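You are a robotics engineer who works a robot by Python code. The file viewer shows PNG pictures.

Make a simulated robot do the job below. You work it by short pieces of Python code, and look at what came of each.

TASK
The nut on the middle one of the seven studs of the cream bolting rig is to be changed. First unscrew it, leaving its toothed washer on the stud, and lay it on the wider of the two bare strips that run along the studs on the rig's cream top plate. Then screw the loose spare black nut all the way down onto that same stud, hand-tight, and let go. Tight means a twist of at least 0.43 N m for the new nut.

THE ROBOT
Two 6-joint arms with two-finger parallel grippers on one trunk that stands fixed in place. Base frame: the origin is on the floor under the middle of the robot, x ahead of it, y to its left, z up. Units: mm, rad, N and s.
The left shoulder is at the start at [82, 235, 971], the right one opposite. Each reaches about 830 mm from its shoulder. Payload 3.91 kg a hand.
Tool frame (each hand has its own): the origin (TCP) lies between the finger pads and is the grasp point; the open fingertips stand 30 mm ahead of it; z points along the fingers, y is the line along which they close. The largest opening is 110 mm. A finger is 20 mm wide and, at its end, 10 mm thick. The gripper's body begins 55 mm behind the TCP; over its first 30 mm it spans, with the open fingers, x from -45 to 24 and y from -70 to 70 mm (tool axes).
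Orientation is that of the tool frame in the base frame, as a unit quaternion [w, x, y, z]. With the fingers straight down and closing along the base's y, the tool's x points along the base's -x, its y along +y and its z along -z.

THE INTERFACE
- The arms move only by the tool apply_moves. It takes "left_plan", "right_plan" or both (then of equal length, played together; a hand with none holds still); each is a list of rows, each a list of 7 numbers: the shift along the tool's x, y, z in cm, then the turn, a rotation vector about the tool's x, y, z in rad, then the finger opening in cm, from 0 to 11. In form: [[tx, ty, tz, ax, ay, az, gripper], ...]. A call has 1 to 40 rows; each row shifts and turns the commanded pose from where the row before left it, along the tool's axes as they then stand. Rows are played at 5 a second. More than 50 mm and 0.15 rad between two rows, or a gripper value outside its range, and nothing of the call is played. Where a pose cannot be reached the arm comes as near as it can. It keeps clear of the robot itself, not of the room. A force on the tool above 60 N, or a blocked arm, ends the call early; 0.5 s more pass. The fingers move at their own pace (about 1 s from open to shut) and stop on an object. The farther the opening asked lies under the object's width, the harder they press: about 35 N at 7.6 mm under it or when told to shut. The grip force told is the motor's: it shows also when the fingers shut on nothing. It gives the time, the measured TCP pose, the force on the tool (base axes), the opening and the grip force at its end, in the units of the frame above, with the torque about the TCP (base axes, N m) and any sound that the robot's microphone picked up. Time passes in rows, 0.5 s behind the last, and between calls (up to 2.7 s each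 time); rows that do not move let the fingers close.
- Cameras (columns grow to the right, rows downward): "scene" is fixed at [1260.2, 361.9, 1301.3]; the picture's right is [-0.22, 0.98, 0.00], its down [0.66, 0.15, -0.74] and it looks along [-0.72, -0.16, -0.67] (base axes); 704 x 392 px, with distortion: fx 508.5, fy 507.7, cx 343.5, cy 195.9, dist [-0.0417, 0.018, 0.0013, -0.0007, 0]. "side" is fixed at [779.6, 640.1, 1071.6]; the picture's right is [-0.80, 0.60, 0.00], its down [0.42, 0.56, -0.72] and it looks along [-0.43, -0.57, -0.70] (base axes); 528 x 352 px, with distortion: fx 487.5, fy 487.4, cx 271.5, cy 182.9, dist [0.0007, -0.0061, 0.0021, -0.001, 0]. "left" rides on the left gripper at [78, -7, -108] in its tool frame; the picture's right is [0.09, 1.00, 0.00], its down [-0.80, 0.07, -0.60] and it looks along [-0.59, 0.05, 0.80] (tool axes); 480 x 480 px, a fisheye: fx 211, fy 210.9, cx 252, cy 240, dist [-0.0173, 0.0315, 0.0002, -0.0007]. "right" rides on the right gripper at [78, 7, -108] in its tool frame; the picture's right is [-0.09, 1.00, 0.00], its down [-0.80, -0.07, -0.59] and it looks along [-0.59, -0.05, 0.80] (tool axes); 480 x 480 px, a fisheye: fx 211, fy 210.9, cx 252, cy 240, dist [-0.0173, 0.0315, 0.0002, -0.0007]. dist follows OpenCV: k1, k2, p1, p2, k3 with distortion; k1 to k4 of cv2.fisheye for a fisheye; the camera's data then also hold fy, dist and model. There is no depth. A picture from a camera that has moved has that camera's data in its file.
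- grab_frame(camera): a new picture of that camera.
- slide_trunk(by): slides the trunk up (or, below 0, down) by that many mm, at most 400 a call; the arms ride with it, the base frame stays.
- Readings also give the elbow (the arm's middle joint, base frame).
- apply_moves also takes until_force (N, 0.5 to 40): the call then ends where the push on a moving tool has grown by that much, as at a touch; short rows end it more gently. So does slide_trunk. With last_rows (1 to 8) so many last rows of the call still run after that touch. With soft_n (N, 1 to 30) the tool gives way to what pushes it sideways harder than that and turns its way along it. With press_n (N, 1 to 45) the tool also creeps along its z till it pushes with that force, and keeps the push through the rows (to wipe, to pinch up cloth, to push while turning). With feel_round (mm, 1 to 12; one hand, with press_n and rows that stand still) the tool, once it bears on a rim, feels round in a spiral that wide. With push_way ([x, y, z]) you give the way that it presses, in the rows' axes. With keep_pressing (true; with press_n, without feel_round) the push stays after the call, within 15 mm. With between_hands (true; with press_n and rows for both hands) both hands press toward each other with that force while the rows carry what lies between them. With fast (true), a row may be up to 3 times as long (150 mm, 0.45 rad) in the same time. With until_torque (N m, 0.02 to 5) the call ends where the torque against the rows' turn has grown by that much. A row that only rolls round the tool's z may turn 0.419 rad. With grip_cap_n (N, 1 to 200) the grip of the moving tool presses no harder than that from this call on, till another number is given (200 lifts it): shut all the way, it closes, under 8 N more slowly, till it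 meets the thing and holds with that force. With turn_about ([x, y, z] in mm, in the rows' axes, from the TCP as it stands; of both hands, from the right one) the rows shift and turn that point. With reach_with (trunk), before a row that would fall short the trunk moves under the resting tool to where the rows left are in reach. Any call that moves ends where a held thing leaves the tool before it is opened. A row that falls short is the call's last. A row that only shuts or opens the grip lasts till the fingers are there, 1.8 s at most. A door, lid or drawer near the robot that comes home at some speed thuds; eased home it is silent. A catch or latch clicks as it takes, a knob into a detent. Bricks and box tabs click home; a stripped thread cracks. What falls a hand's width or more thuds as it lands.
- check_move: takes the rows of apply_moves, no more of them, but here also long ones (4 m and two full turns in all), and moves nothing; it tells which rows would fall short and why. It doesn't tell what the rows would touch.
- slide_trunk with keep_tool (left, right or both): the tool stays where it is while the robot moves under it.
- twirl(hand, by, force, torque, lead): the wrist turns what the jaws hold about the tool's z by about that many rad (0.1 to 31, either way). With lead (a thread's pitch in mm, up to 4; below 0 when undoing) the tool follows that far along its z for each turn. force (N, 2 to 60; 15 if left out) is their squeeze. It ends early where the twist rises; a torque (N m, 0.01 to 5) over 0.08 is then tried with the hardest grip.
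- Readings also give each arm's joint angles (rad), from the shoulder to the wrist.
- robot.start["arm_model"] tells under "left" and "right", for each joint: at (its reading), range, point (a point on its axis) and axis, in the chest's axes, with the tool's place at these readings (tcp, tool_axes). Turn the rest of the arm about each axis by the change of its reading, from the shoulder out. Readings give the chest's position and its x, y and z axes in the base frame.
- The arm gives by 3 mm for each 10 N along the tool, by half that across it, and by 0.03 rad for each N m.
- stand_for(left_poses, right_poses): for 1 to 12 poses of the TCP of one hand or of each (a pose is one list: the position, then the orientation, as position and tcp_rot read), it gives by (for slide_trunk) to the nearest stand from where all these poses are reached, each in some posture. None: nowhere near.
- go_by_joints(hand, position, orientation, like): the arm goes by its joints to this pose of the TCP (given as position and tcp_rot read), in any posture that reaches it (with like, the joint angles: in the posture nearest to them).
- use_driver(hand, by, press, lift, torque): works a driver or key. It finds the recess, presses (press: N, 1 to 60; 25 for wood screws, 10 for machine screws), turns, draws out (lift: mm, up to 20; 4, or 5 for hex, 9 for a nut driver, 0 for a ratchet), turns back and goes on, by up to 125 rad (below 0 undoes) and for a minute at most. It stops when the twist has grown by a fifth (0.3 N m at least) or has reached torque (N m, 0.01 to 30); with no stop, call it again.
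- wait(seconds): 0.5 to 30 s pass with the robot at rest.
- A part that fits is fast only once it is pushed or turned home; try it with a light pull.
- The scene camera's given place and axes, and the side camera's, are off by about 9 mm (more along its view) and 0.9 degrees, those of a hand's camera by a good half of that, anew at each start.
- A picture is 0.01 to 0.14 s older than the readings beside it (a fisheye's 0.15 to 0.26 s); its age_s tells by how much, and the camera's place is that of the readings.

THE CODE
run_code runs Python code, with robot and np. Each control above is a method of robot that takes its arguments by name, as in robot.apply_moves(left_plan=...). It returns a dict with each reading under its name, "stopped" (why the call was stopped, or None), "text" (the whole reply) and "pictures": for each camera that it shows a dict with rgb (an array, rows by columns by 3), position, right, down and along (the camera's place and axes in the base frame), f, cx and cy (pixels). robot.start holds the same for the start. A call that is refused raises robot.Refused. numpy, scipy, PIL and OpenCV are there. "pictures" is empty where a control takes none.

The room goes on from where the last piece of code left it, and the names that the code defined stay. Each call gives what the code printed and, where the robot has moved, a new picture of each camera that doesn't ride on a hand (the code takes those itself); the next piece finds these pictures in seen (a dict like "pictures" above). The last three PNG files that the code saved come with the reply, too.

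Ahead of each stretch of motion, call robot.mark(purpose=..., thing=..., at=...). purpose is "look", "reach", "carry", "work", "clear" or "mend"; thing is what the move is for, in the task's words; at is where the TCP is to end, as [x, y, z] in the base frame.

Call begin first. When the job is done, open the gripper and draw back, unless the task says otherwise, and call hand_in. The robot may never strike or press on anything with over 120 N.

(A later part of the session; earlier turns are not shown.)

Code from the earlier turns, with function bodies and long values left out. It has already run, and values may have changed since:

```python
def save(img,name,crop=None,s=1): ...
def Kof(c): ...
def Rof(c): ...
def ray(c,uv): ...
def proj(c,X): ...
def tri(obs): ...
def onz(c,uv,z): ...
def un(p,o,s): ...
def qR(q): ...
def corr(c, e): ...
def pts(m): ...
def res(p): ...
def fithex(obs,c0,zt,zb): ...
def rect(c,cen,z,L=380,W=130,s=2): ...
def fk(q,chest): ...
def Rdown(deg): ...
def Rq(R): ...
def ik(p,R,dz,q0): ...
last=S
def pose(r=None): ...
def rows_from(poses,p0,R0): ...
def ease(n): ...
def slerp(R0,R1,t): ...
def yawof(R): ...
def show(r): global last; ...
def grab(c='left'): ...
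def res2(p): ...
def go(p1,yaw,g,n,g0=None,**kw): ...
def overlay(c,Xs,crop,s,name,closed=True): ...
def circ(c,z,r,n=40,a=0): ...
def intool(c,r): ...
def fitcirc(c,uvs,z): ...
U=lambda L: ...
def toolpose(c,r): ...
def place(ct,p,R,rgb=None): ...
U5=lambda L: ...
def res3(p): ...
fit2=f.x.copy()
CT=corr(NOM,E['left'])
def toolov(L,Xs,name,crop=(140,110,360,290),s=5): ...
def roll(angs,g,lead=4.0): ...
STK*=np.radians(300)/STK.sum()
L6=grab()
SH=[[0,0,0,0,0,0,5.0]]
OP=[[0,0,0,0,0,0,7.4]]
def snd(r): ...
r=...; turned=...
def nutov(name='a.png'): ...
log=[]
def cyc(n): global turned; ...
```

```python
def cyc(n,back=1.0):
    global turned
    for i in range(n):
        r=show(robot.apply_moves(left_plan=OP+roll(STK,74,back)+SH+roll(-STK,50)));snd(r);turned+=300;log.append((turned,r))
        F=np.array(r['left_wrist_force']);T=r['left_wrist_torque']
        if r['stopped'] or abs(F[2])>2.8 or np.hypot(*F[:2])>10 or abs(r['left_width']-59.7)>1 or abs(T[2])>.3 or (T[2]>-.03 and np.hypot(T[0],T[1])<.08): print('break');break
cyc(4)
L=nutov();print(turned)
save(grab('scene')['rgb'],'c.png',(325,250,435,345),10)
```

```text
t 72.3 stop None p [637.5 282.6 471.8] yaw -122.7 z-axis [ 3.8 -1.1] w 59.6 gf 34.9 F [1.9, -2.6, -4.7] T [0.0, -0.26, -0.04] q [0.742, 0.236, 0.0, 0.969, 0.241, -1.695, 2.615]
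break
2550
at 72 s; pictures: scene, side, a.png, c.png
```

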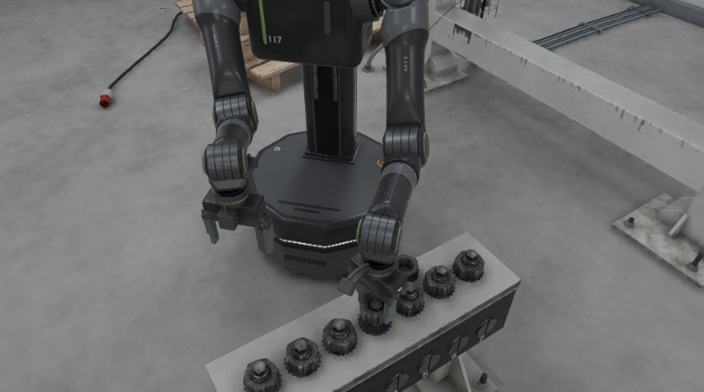

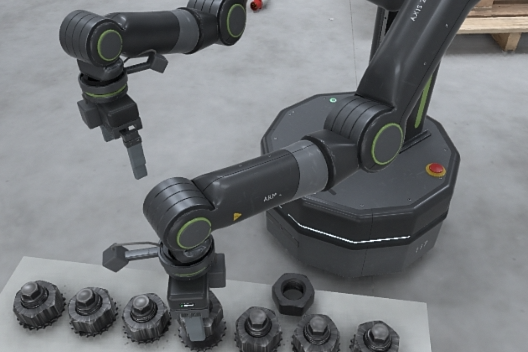

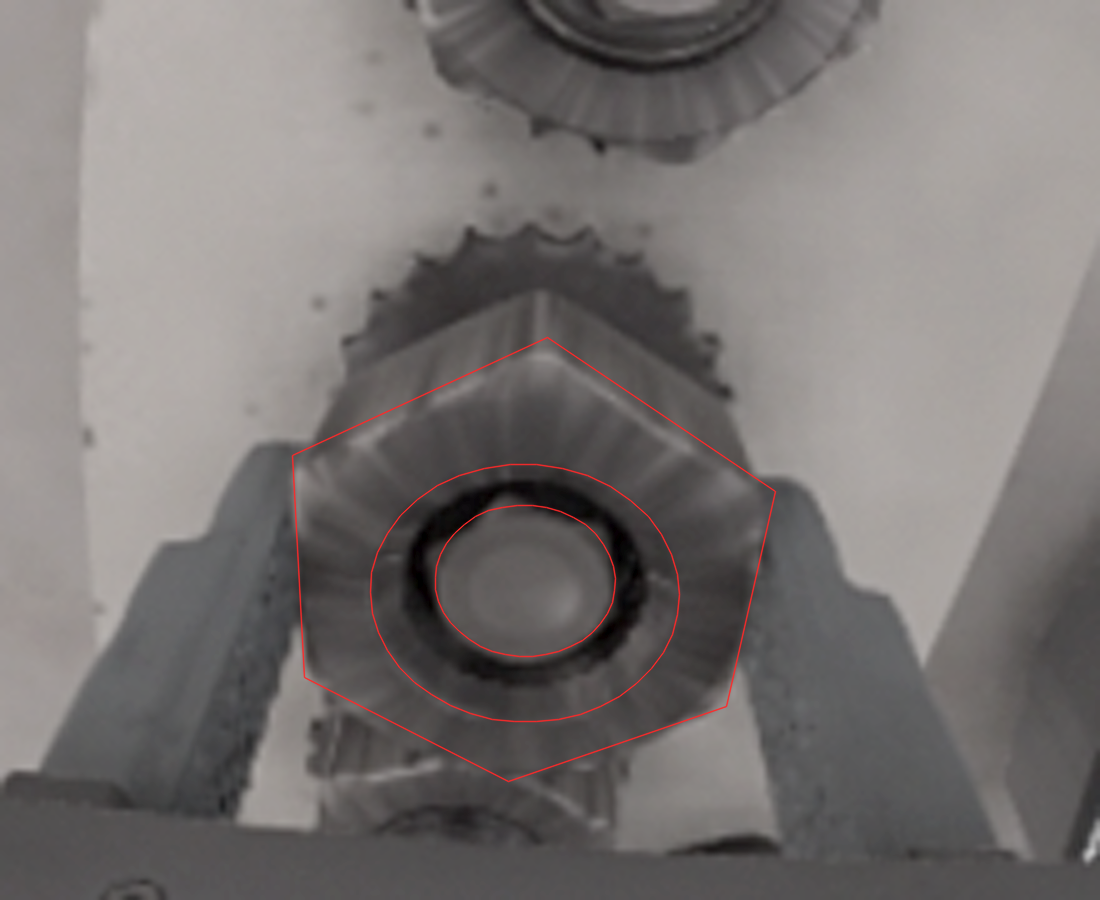

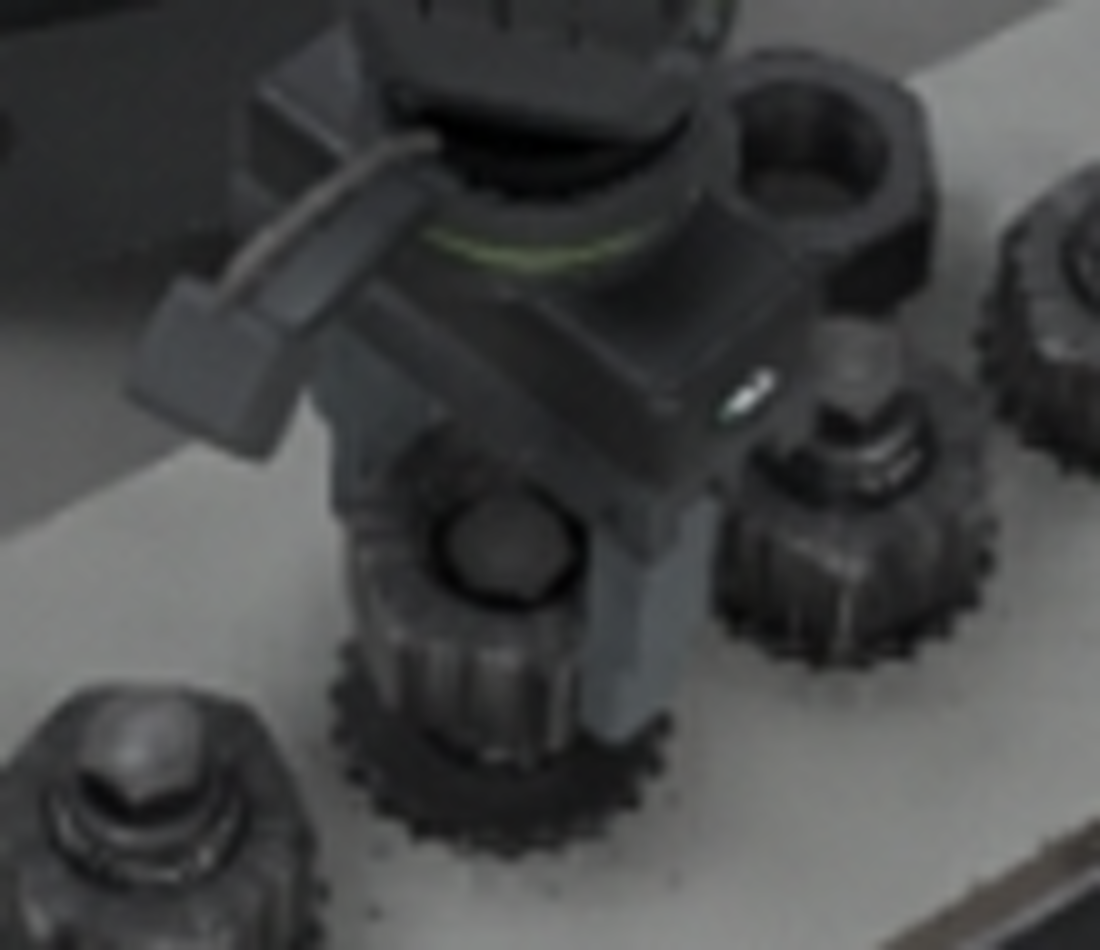

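```python
def cycp(backmm,pull=2.0):
    global turned
    rows=roll(-STK,50)
    for k in (-1,-2,-3,-4): rows[k][2]-=pull/40
    r=show(robot.apply_moves(left_plan=OP+roll(STK,74,backmm*1.2)+SH+rows));snd(r);turned+=300;log.append((turned,r));return r
b=1.0
for i in range(4):
    r=cycp(b);b=2.6
    F=r['left_wrist_force']
    if r['stopped'] or F[2]>-6.5 or F[2]<-18 or abs(r['left_width']-59.7)>1: break
L=nutov();print(turned)
save(grab('scene')['rgb'],'c.png',(325,250,435,345),10)
```

```text
t 80.1 stop None p [636.1 282.5 474.9] yaw -122.6 z-axis [ 3.3 -3. ] w 59.6 gf 35.1 F [1.0, -2.9, -6.3] T [-0.14, -0.17, -0.07] q [0.74, 0.237, 0.0, 0.983, 0.243, -1.705, 2.618]
2850
at 80 s; pictures: scene, side, a.png, c.png
```

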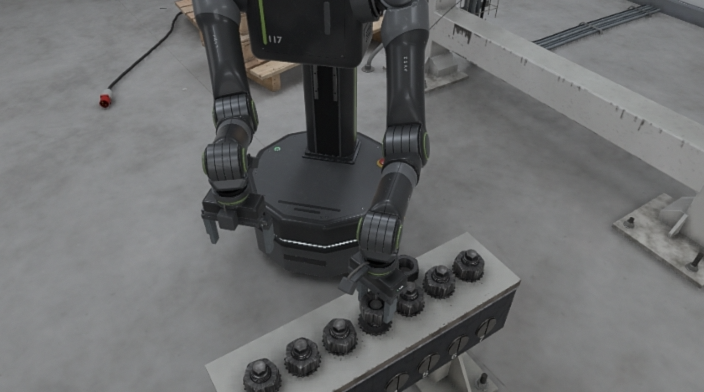

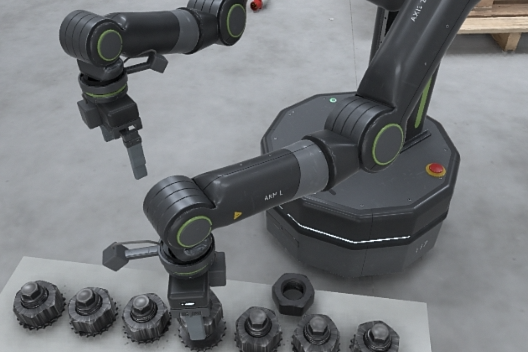

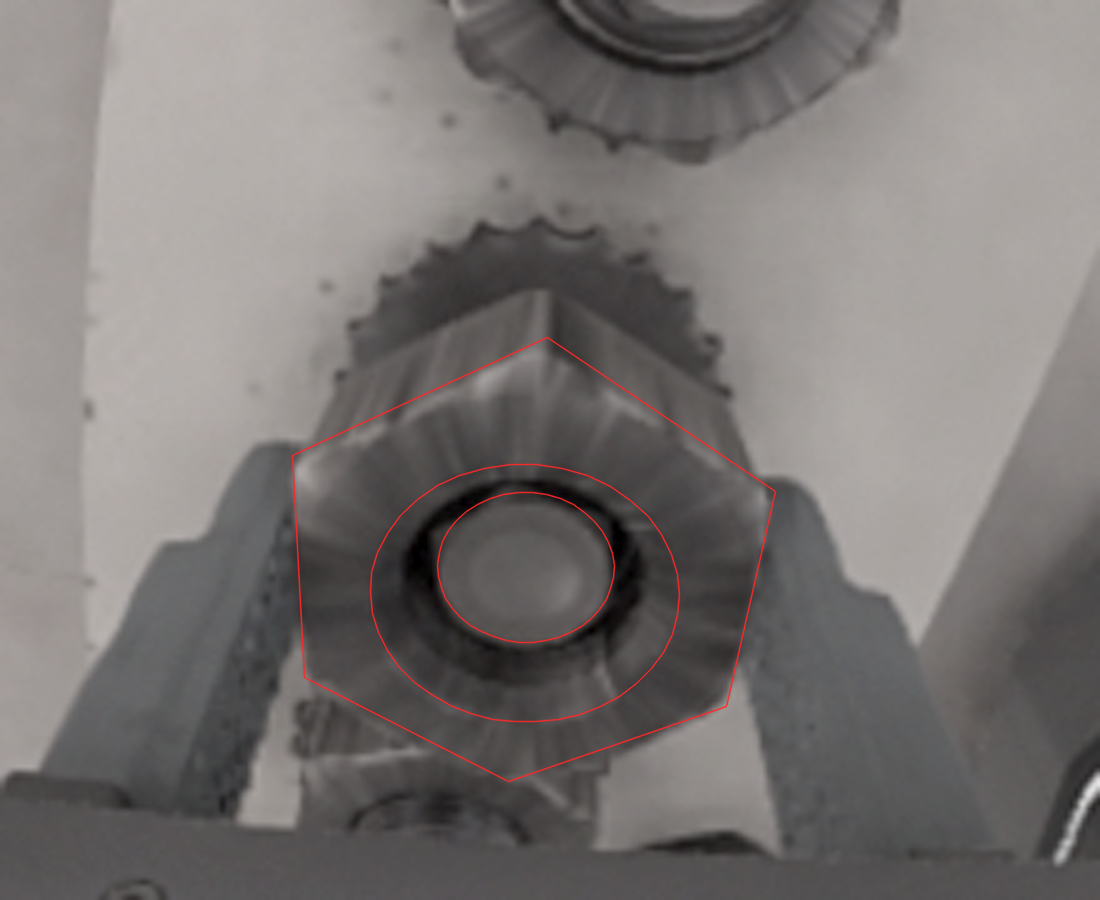

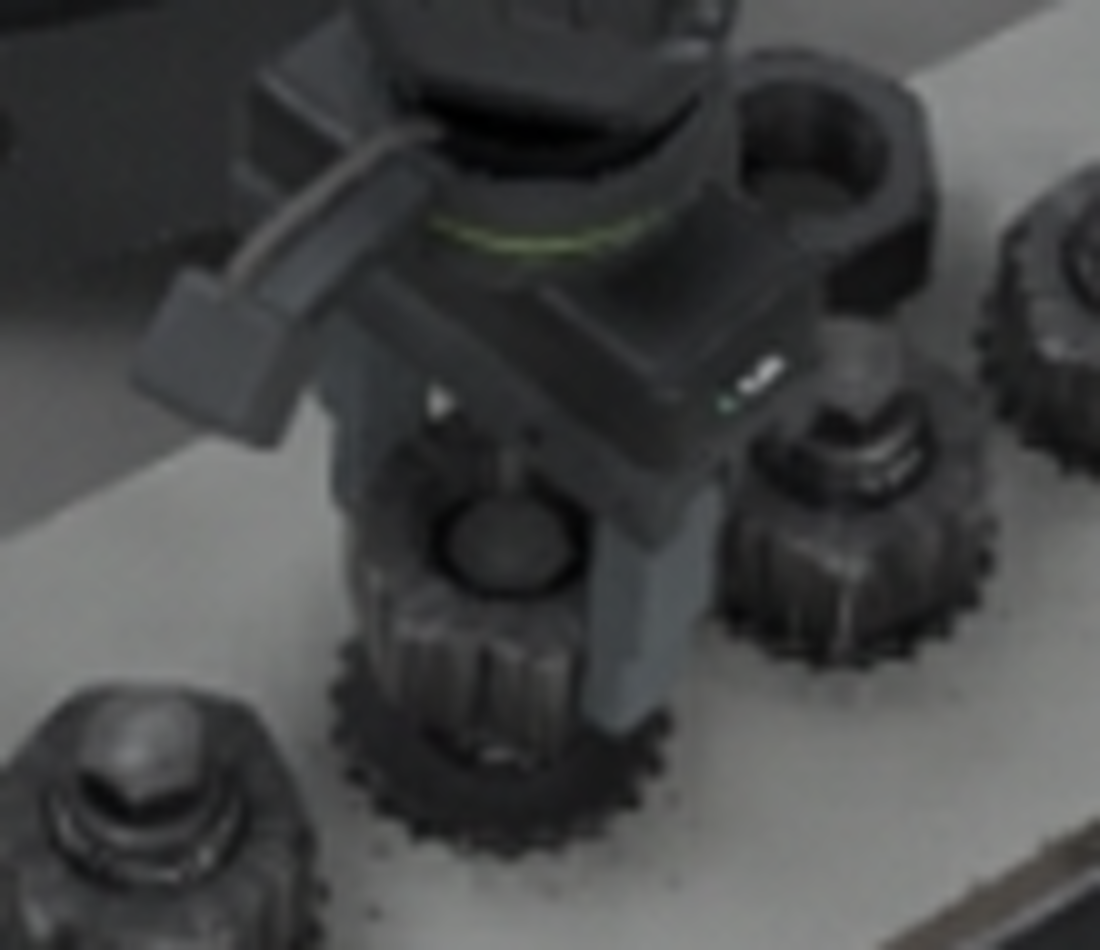

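```python
b=2.4
for i in range(4):
    r=cycp(b,3.0);b=3.4
    F=r['left_wrist_force']
    if r['stopped'] or F[2]>-7 or F[2]<-20 or abs(r['left_width']-59.7)>1: break
L=nutov();print(turned)
save(grab('scene')['rgb'],'c.png',(325,250,435,345),10)
```

```text
t 88.8 stop None p [636.5 284.3 477.9] yaw -122.4 z-axis [-1.9  0.6] w 59.7 gf 35.1 F [-2.4, -2.3, -8.9] T [-0.05, -0.11, -0.04] q [0.745, 0.237, 0.0, 0.984, 0.241, -1.719, 2.62]
t 97.5 stop None p [637.  282.5 481.2] yaw -122.8 z-axis [-1.4  2.5] w 59.9 gf 34.4 F [-1.6, 0.3, -5.2] T [-0.16, -0.13, -0.05] q [0.745, 0.239, 0.0, 0.995, 0.243, -1.73, 2.62]
3450
at 97 s; pictures: scene, side, a.png, c.png
```

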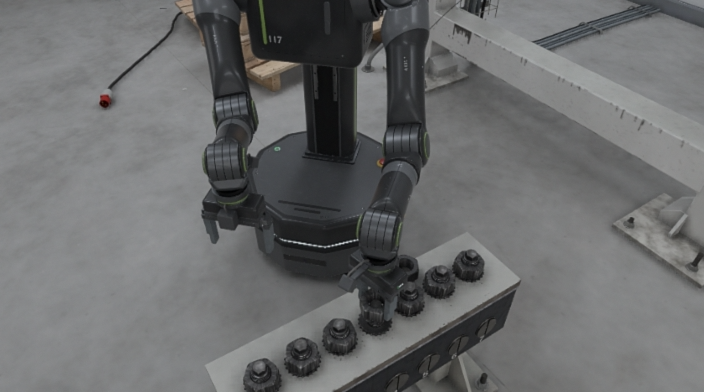

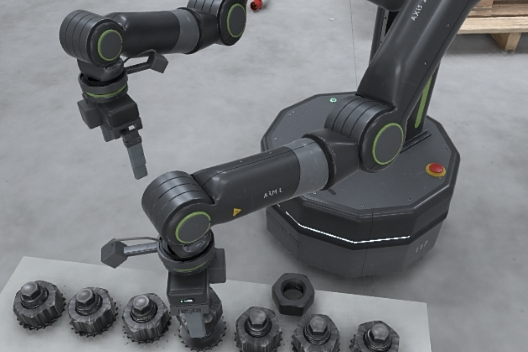

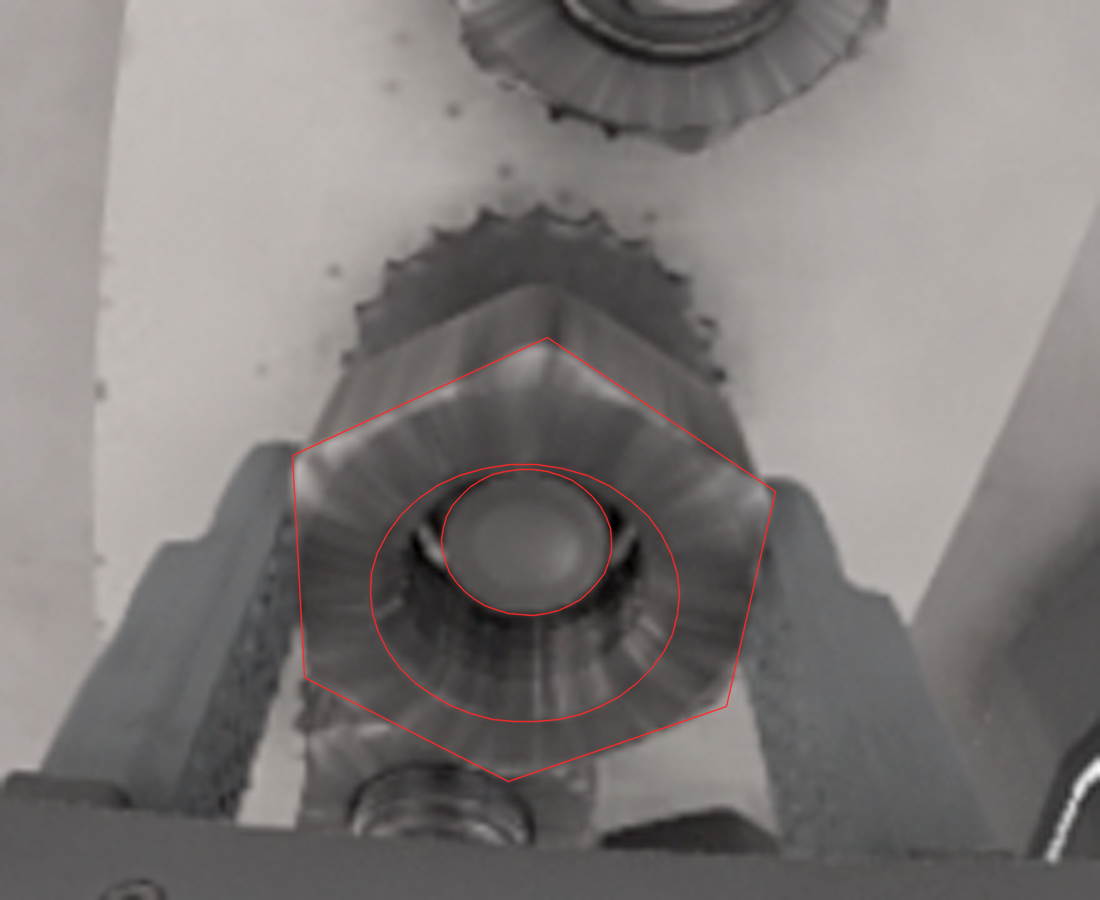

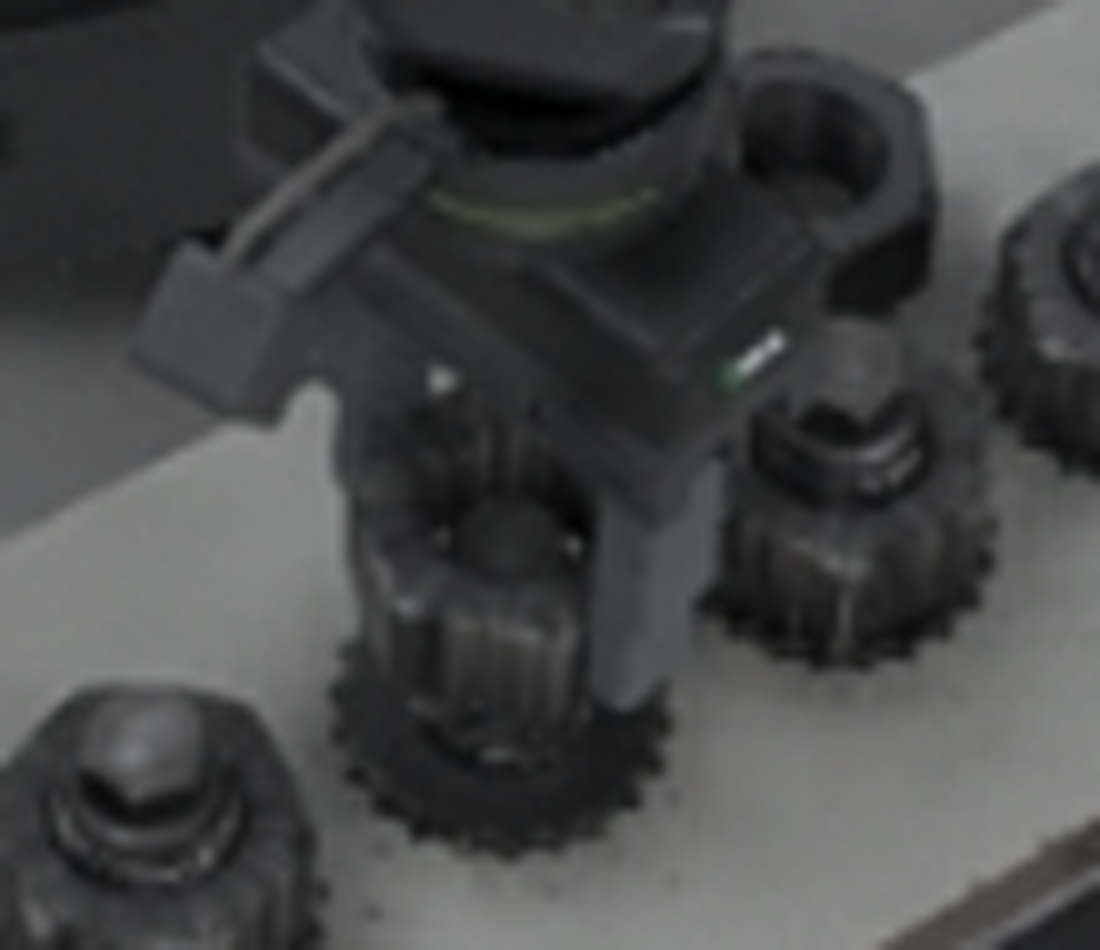

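```python
robot.mark(purpose='carry',thing='old nut (lift off the middle stud)',at=[636.8,282.5,513])
r=show(robot.apply_moves(left_plan=[[0,0,-.15,0,0,0,5.0]]*2+[[0,0,-.2,0,0,0,5.0]]*2+[[0,0,-.5,0,0,0,5.0]]*5,until_force=6));snd(r)
L=nutov()
```

```text
t 98.6 stop stopped in row 3 (left hand): the force on the tool changed by as much as was asked; the commanded pose now lies on the row's line, as far along as the tool got p [637.  282.5 481.2] yaw -122.6 z-axis [-1.9  0.6] w 59.9 gf 34.5 F [-1.2, -0.6, -4.6] T [0.0, 0.03, 0.01] q [0.745, 0.239, 0.0, 0.995, 0.243, -1.728, 2.62]
    ["stopped in row 3 (left hand): the force on the tool changed by as much as was asked; the commanded pose now lies on the row's line, as far along as the tool got"]
at 99 s; pictures: scene, side, a.png
```

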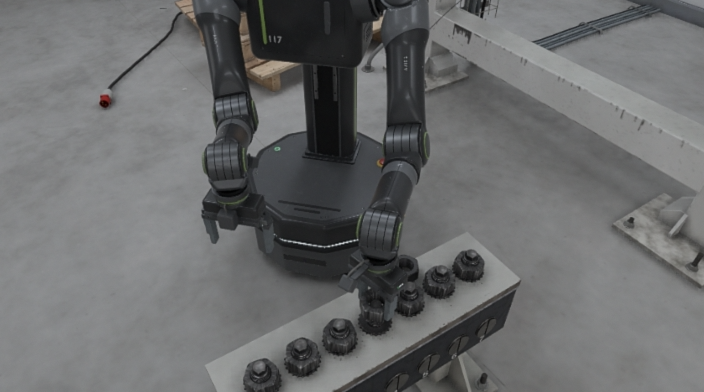

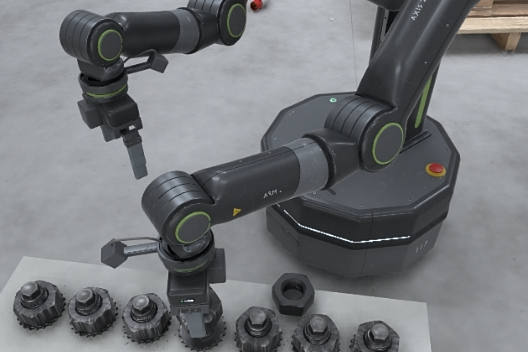

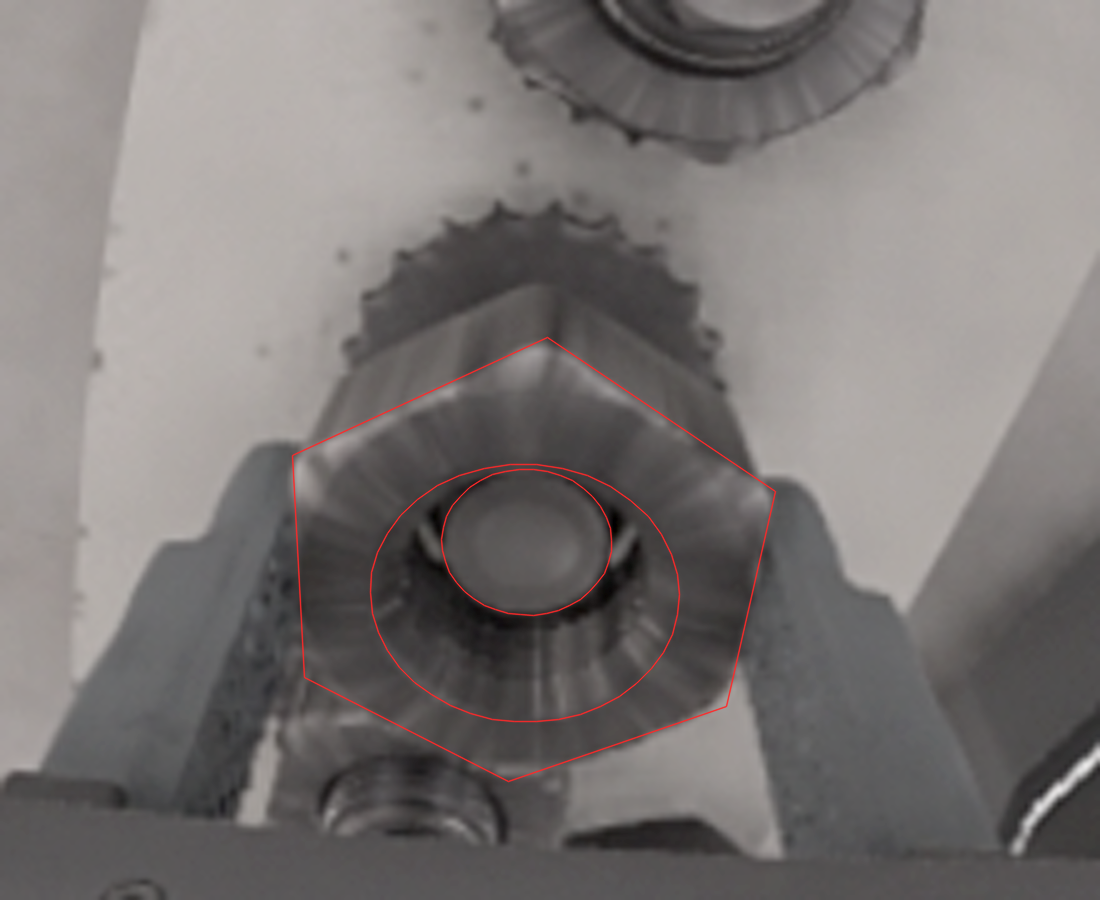

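```python
robot.mark(purpose='work',thing='nut on the middle stud (unscrew)',at=[636.8,282.5,486])
r=cycp(1.8,4.0)
L=nutov();print(turned)
save(grab('scene')['rgb'],'c.png',(325,250,435,345),10)
```

```text
t 107.3 stop None p [637.  283.1 486. ] yaw -122.6 z-axis [-3.8  1.1] w 59.9 gf 35.1 F [-0.9, 0.2, -5.3] T [0.04, 0.02, 0.03] q [0.75, 0.243, 0.0, 1.002, 0.244, -1.744, 2.621]
3750
at 107 s; pictures: scene, side, a.png, c.png
```

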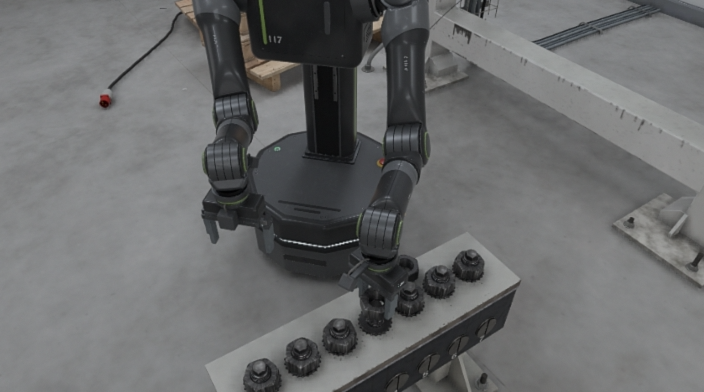

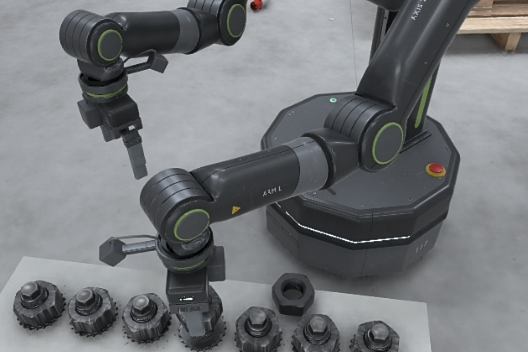

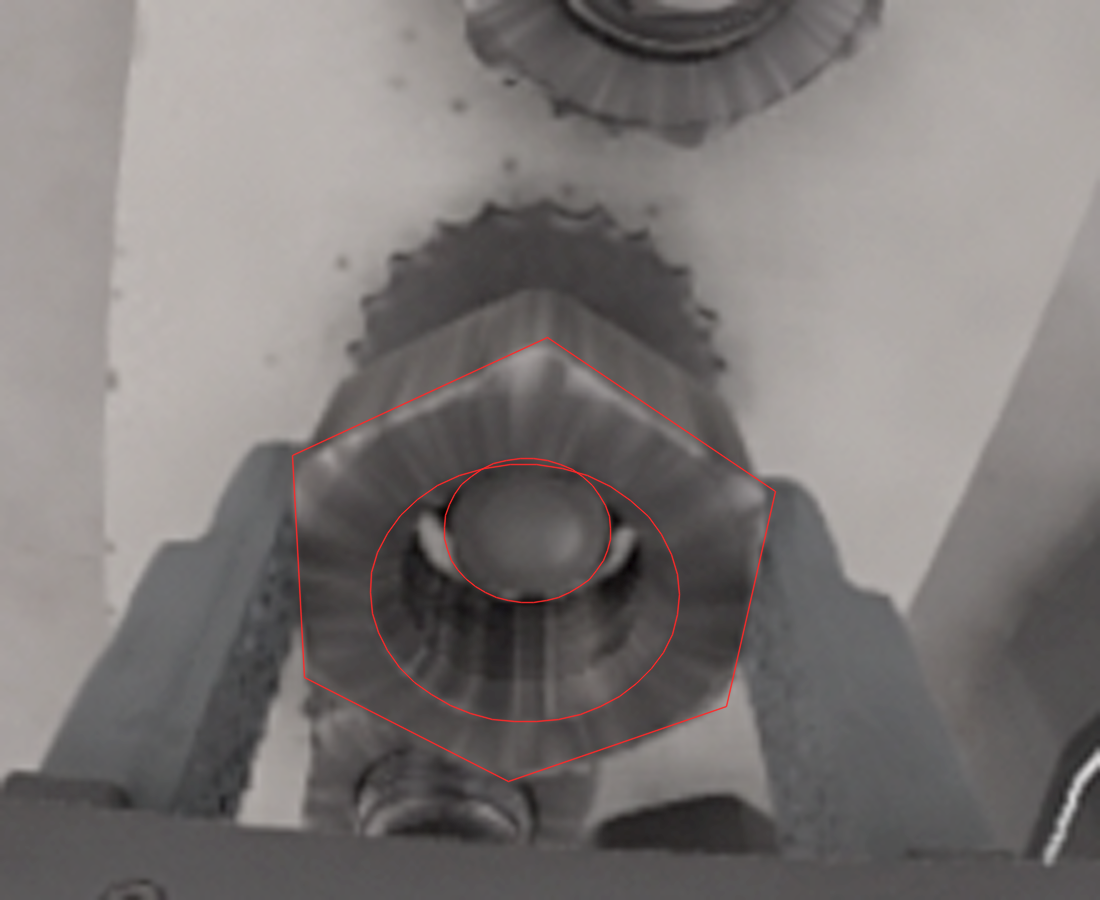

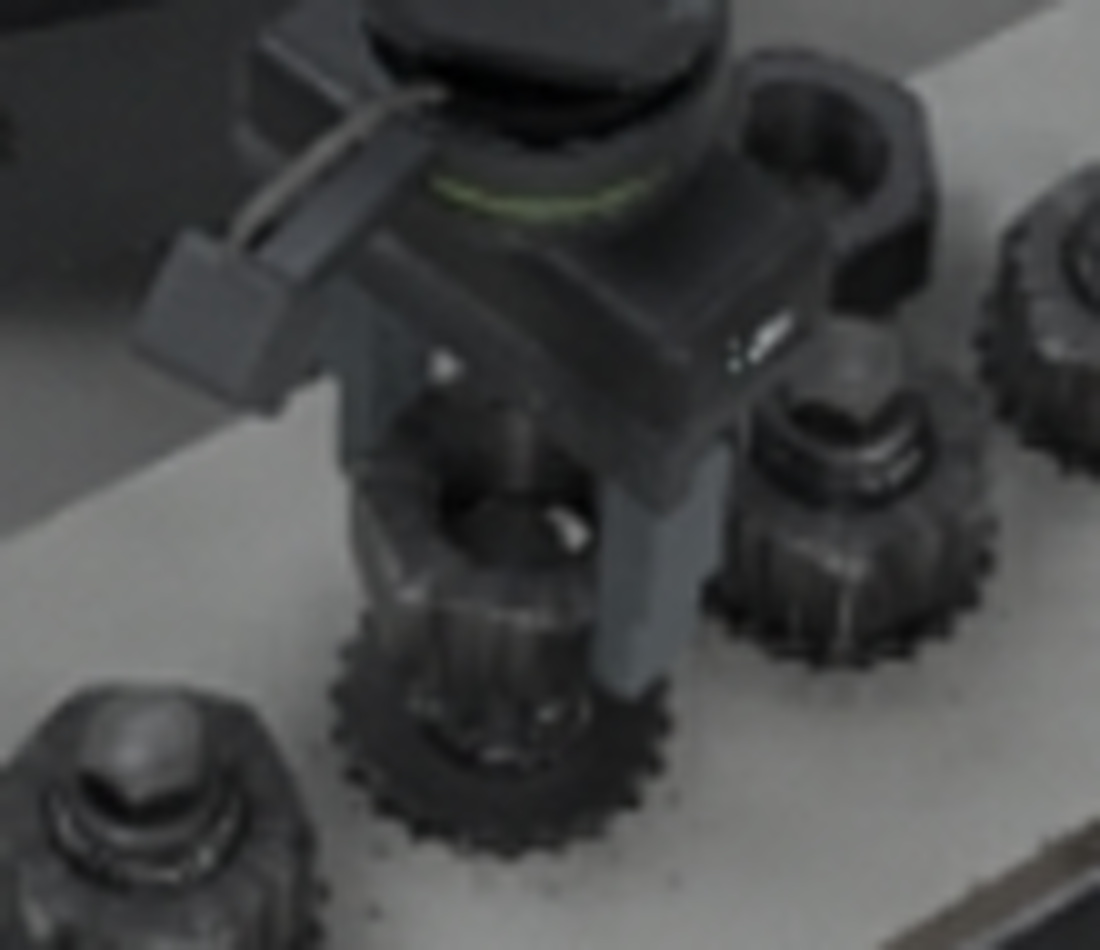

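```python
robot.mark(purpose='carry',thing='old nut (lift off the middle stud)',at=[636.8,282.5,514])
r=show(robot.apply_moves(left_plan=[[0,0,-.2,0,0,0,5.0]]+[[0,0,-.3,0,0,0,5.0]]*2+[[0,0,-.5,0,0,0,5.0]]*4,until_force=6));snd(r)
Lup=nutov();rup=r
save(Lup['rgb'],'b.png',None,2)
```

```text
t 109.2 stop None p [637.4 282.1 517.4] yaw -122.8 z-axis [-3.8  1.1] w 59.9 gf 34.8 F [0.6, -0.1, -4.6] T [-0.01, 0.0, -0.01] q [0.768, 0.257, 0.0, 1.072, 0.26, -1.831, 2.634]
at 109 s; pictures: scene, side, a.png, b.png
```

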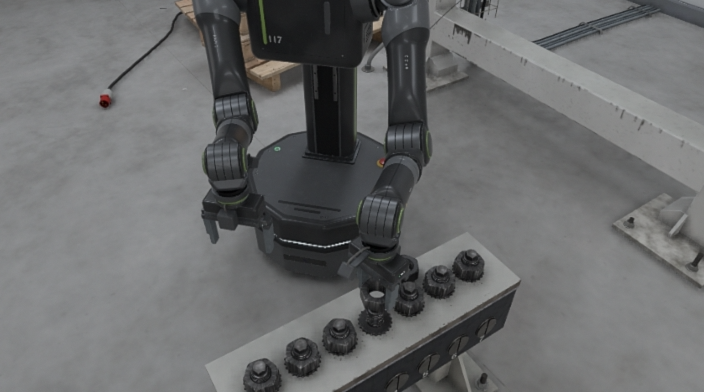

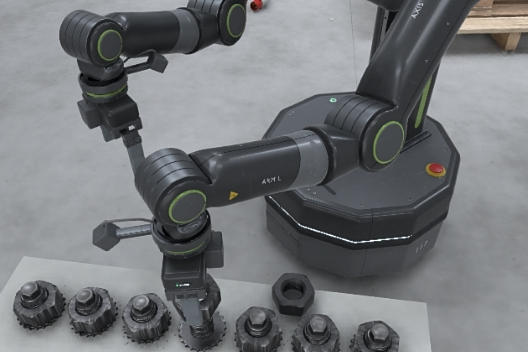

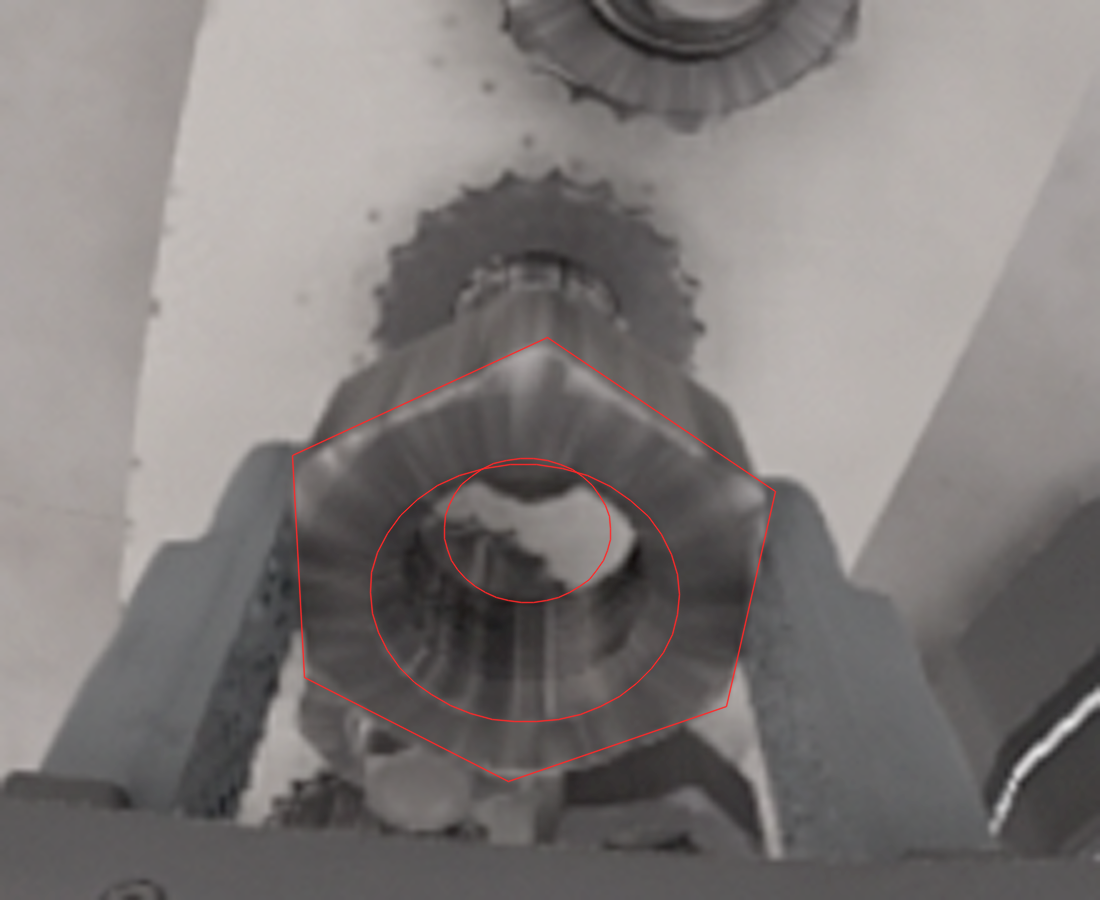

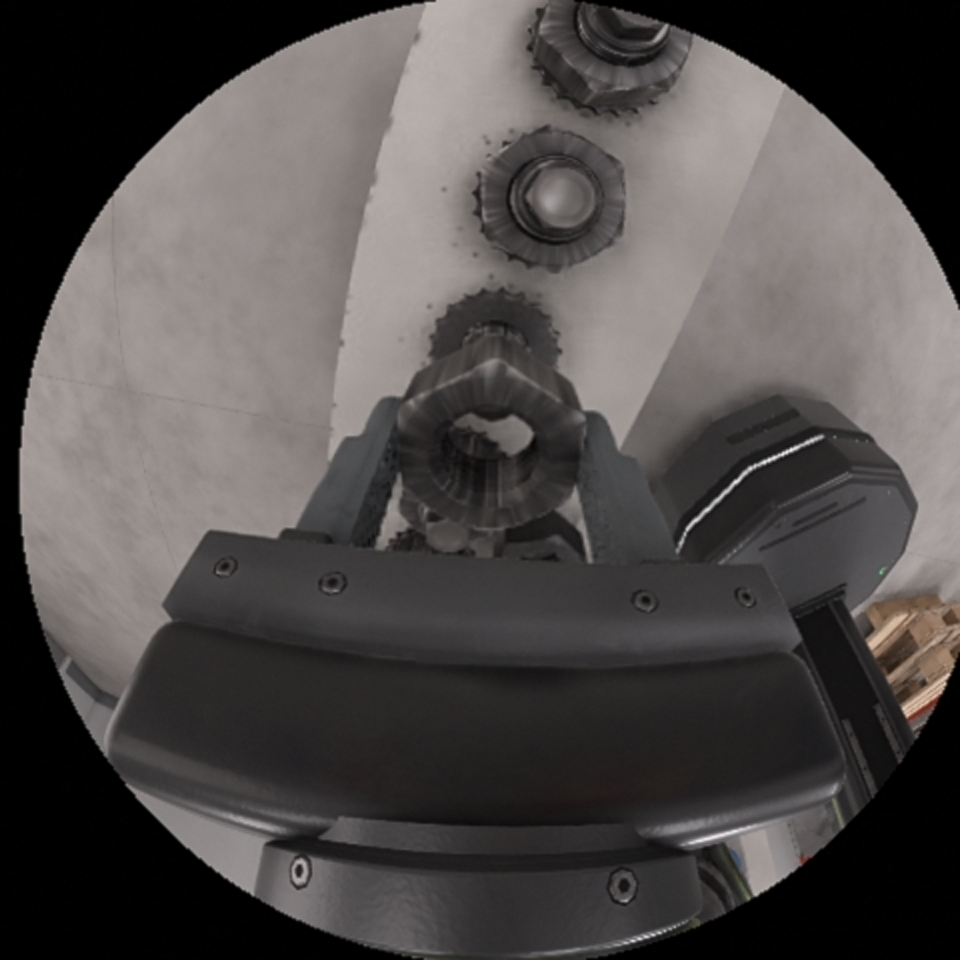

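```python
pu,Ru=toolpose(Lup,rup);cu=place(CT,pu,Ru,Lup['rgb'])
st=np.array([636.8,282.4]);st3=np.r_[st,0];yaw=fit2[3];u=np.array([np.cos(yaw),np.sin(yaw),0]);v=np.array([-u[1],u[0],0]);print(np.degrees(yaw))
for uv in [(410,70),(366,220),(340,330),(785,90),(720,240),(650,390)]:
    X=onz(cu,un(uv,(0,0),2),398.2)-st3;print(uv,X@u,X@v)
X=onz(cu,un((562,198),(0,0),2),457.7)-st3;print('stud3',X@u,X@v)
dst=st3-129*u+65.5*v;print(dst)
p0,R0=pose();R1=Rdown(225)
def bez(Ps,t):
    Ps=[np.array(p,float) for p in Ps]
    while len(Ps)>1: Ps=[a+(b-a)*t for a,b in zip(Ps,Ps[1:])]
    return Ps[0]
Z=np.array([0,0,1.])
ps=[(bez([p0,dst+Z*519,dst+Z*519,dst+Z*490,dst+Z*446],t),slerp(R0,R1,min(1,t*1.6)),50) for t in (np.arange(1,13)/12)*.5+ease(12)*.5]
q=np.array(last['left_joint angles'])
for p,R,g in ps+[(dst+Z*436,R1,50)]:
    q,c=ik(p,R,-90,q);print(p,(p-st3)@u,(p-st3)@v,q,c)
rows=rows_from(ps,p0,R0)
print(robot.check_move(left_plan=rows+[[0,0,1.2,0,0,0,5]])['text'])
```

```text
135.05342897467185
(410, 70) -133.4123868625368 -82.52536326029899
(366, 220) -52.165663760789265 -83.74038448738867
(340, 330) 11.272068036110756 -86.64242031151791
(785, 90) -203.85228671567313 97.03395118452342
(720, 240) -104.25766100025326 95.45528957983437
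(650, 390) -5.54891873232921 95.84120323852123
stud3 -84.83903310925591 0.791966796079402
[681.83 144.91   0.  ]
[645.87 255.95 517.69] -25.108002813760145 12.315816390583135 [ 0.81  0.21  0.    1.    0.22 -1.8   2.64] 0.0
[655.23 227.04 517.85] -52.1505731954225 26.159394985676286 [ 0.85  0.16  0.    0.93  0.19 -1.77  2.64] 0.0
[663.91 200.23 517.46] -77.23907345192599 39.002649906792776 [ 0.9   0.11  0.    0.86  0.16 -1.73  2.64] 0.0
[670.93 178.55 515.92] -97.52247478084507 49.38608818613302 [ 0.94  0.08  0.    0.78  0.15 -1.69  2.63] 0.0
[675.93 163.12 512.62] -111.96259236089328 56.77824432441707 [ 0.97  0.05 -0.    0.71  0.14 -1.65  2.61] 0.0
[679.05 153.48 507.09] -120.97728710261923 61.393028844030674 [ 1.    0.04 -0.    0.64  0.13 -1.61  2.58] 0.0
[680.73 148.3  499.16] -125.83022404410332 63.877334626295415 [ 1.02  0.03  0.    0.58  0.13 -1.56  2.55] 0.0
[681.49 145.97 489.11] -128.01065873268578 64.9935383952732 [ 1.03  0.02 -0.    0.52  0.13 -1.52  2.54] 0.0
[681.75 145.14 477.64] -128.78147821134368 65.38813476258692 [ 1.05  0.02 -0.    0.45  0.13 -1.46  2.54] 0.0
[681.82 144.94 465.79] -128.9730524292605 65.4862050534319 [ 1.07  0.02  0.    0.35  0.14 -1.39  2.53] 0.0
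[681.83 144.91 454.82] -128.9990967118614 65.49953759054098 [ 1.15  0.02  0.    0.14  0.16 -1.25  2.52] 0.0
[681.83 144.91 446.  ] -129.0 65.5 [ 1.15  0.02 -0.    0.12  0.16 -1.22  2.52] 8.3e-05
[681.83 144.91 436.  ] -129.0 65.5 [ 1.13  0.01 -0.    0.12  0.15 -1.2   2.52] 0.000397
left hand would fall short: row 12, 13 (row 12: joint 3 at its end (1 is at the shoulder); short by 5.0 mm and 0.0 rad; the last pose is in reach with the trunk moved by -50.0 mm; with reach_with the robot looks for a place from which the rows are in reach)
at 109 s; pictures: scene, side
```

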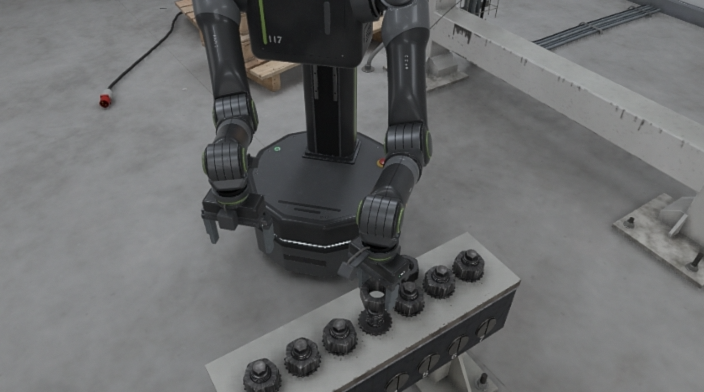

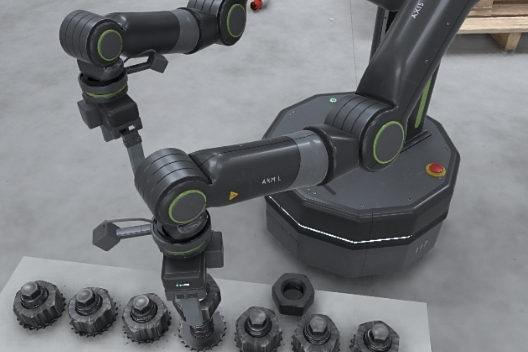

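```python
dst=st3-129*u+66.5*v
ps=[(bez([p0,dst+Z*517,dst+Z*515,dst+Z*484],t),slerp(R0,R1,min(1,t*1.4)),50) for t in ease(9)]
rows=rows_from(ps,p0,R0)
ck=robot.check_move(left_plan=rows)['text'];print(ck,max(np.linalg.norm(r[:3]) for r in rows))
if ck.startswith('every'):
    robot.mark(purpose='carry',thing='old nut to the wider bare strip',at=[float(dst[0]),float(dst[1]),438])
    r=show(robot.apply_moves(left_plan=rows));snd(r)
    L=grab();pu,Ru=toolpose(L,r);cu=place(CT,pu,Ru,L['rgb']);print(pu,dst)
    overlay(cu,[circ(st3-86*u,457.7,11.7),circ(st3-172*u,457.7,11.7),circ(st3-86*u,401.9,36.7),circ(st3-172*u,401.9,36.7),circ(pu,398.2,34.6,6,15),np.array([st3+95*v+a*u+398.2*Z for a in list(range(-300,100,10))+list(range(100,-300,-10))])],(90,60,390,300),4,'a.png')
```

```text
every row is in reach 3.772678408186513
t 112.3 stop None p [680.  145.  484.2] yaw -134.9 z-axis [-0.3  4.5] w 59.9 gf 35.4 F [-0.1, -1.2, -5.0] T [-0.05, 0.01, -0.05] q [0.998, 0.019, 0.0, 0.581, 0.113, -1.539, 2.55]
[680.65 145.07 484.66] [681.12 144.2    0.  ]
at 112 s; pictures: scene, side, a.png
```

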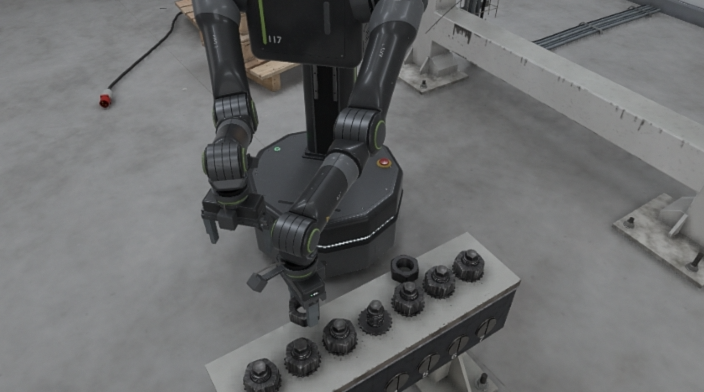

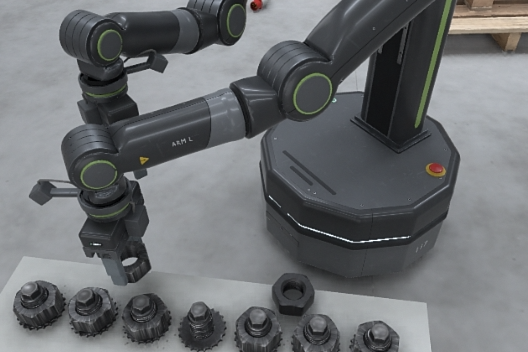

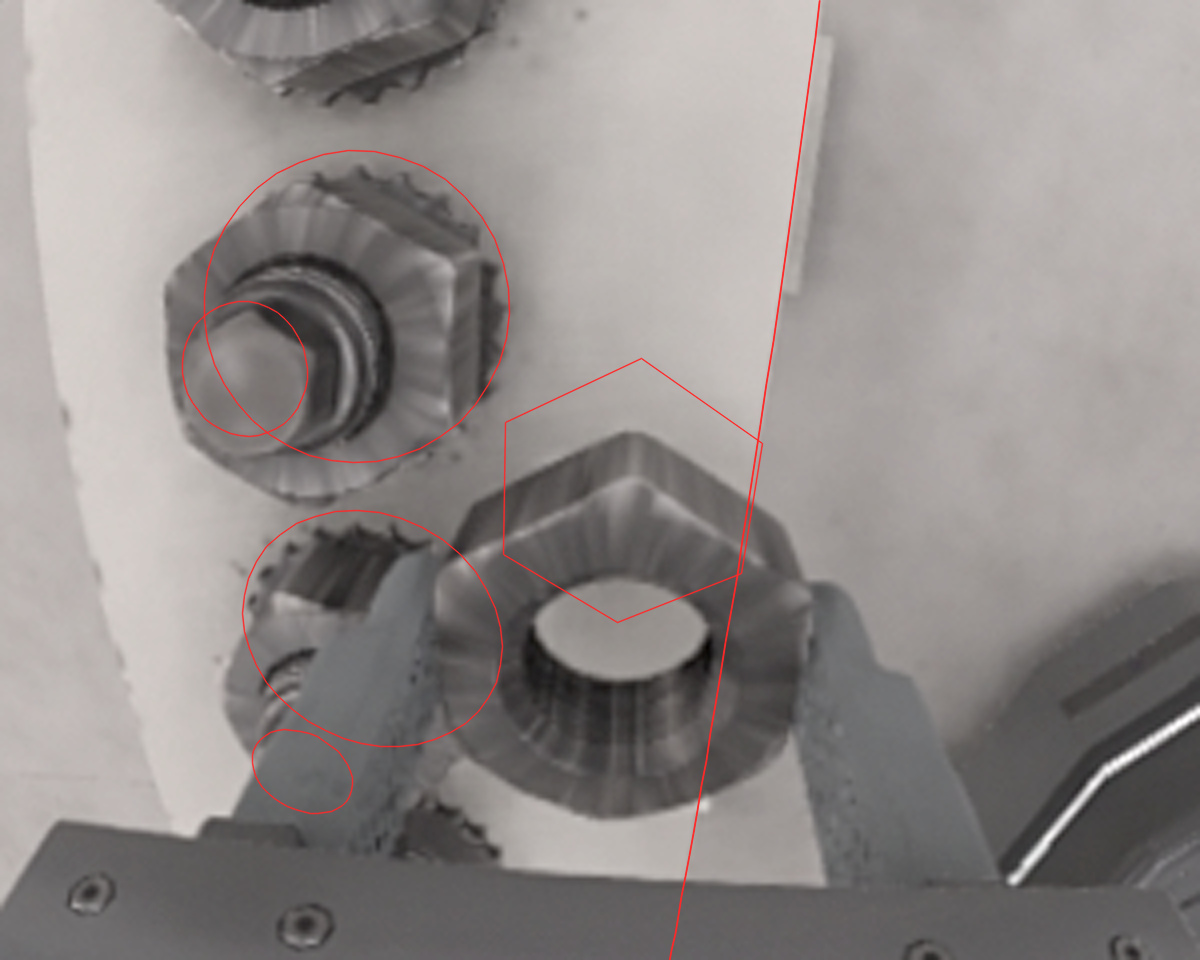

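```python
r=show(robot.slide_trunk(by=-53,until_force=4));snd(r);print(r['chest position'])
L=grab();pu,Ru=toolpose(L,r);cu=place(CT,pu,Ru,L['rgb']);print(pu,dst)
overlay(cu,[circ(st3-172*u,457.7,11.7),circ(st3-86*u,401.9,36.7),circ(st3-172*u,401.9,36.7),circ(pu,398.2,34.6,6,15)],(90,60,390,300),4,'a.png')
Lpl,rpl=L,r
```

```text
t 115.9 stop the force on the tool changed by as much as was asked; the commanded pose is now the measured one p [680.2 145.1 438.7] yaw -134.9 z-axis [1.5 3.7] w 59.9 gf 35.0 F [0.8, 0.3, -3.7] T [-0.01, 0.01, 0.0] q [1.002, 0.019, 0.0, 0.592, 0.113, -1.55, 2.552]
    ['stopped: the force on the tool changed by as much as was asked; the commanded pose is now the measured one']
[5.1, 0.5, 829.4]
[680.49 144.53 438.54] [681.12 144.2    0.  ]
at 116 s; pictures: scene, side, a.png
```

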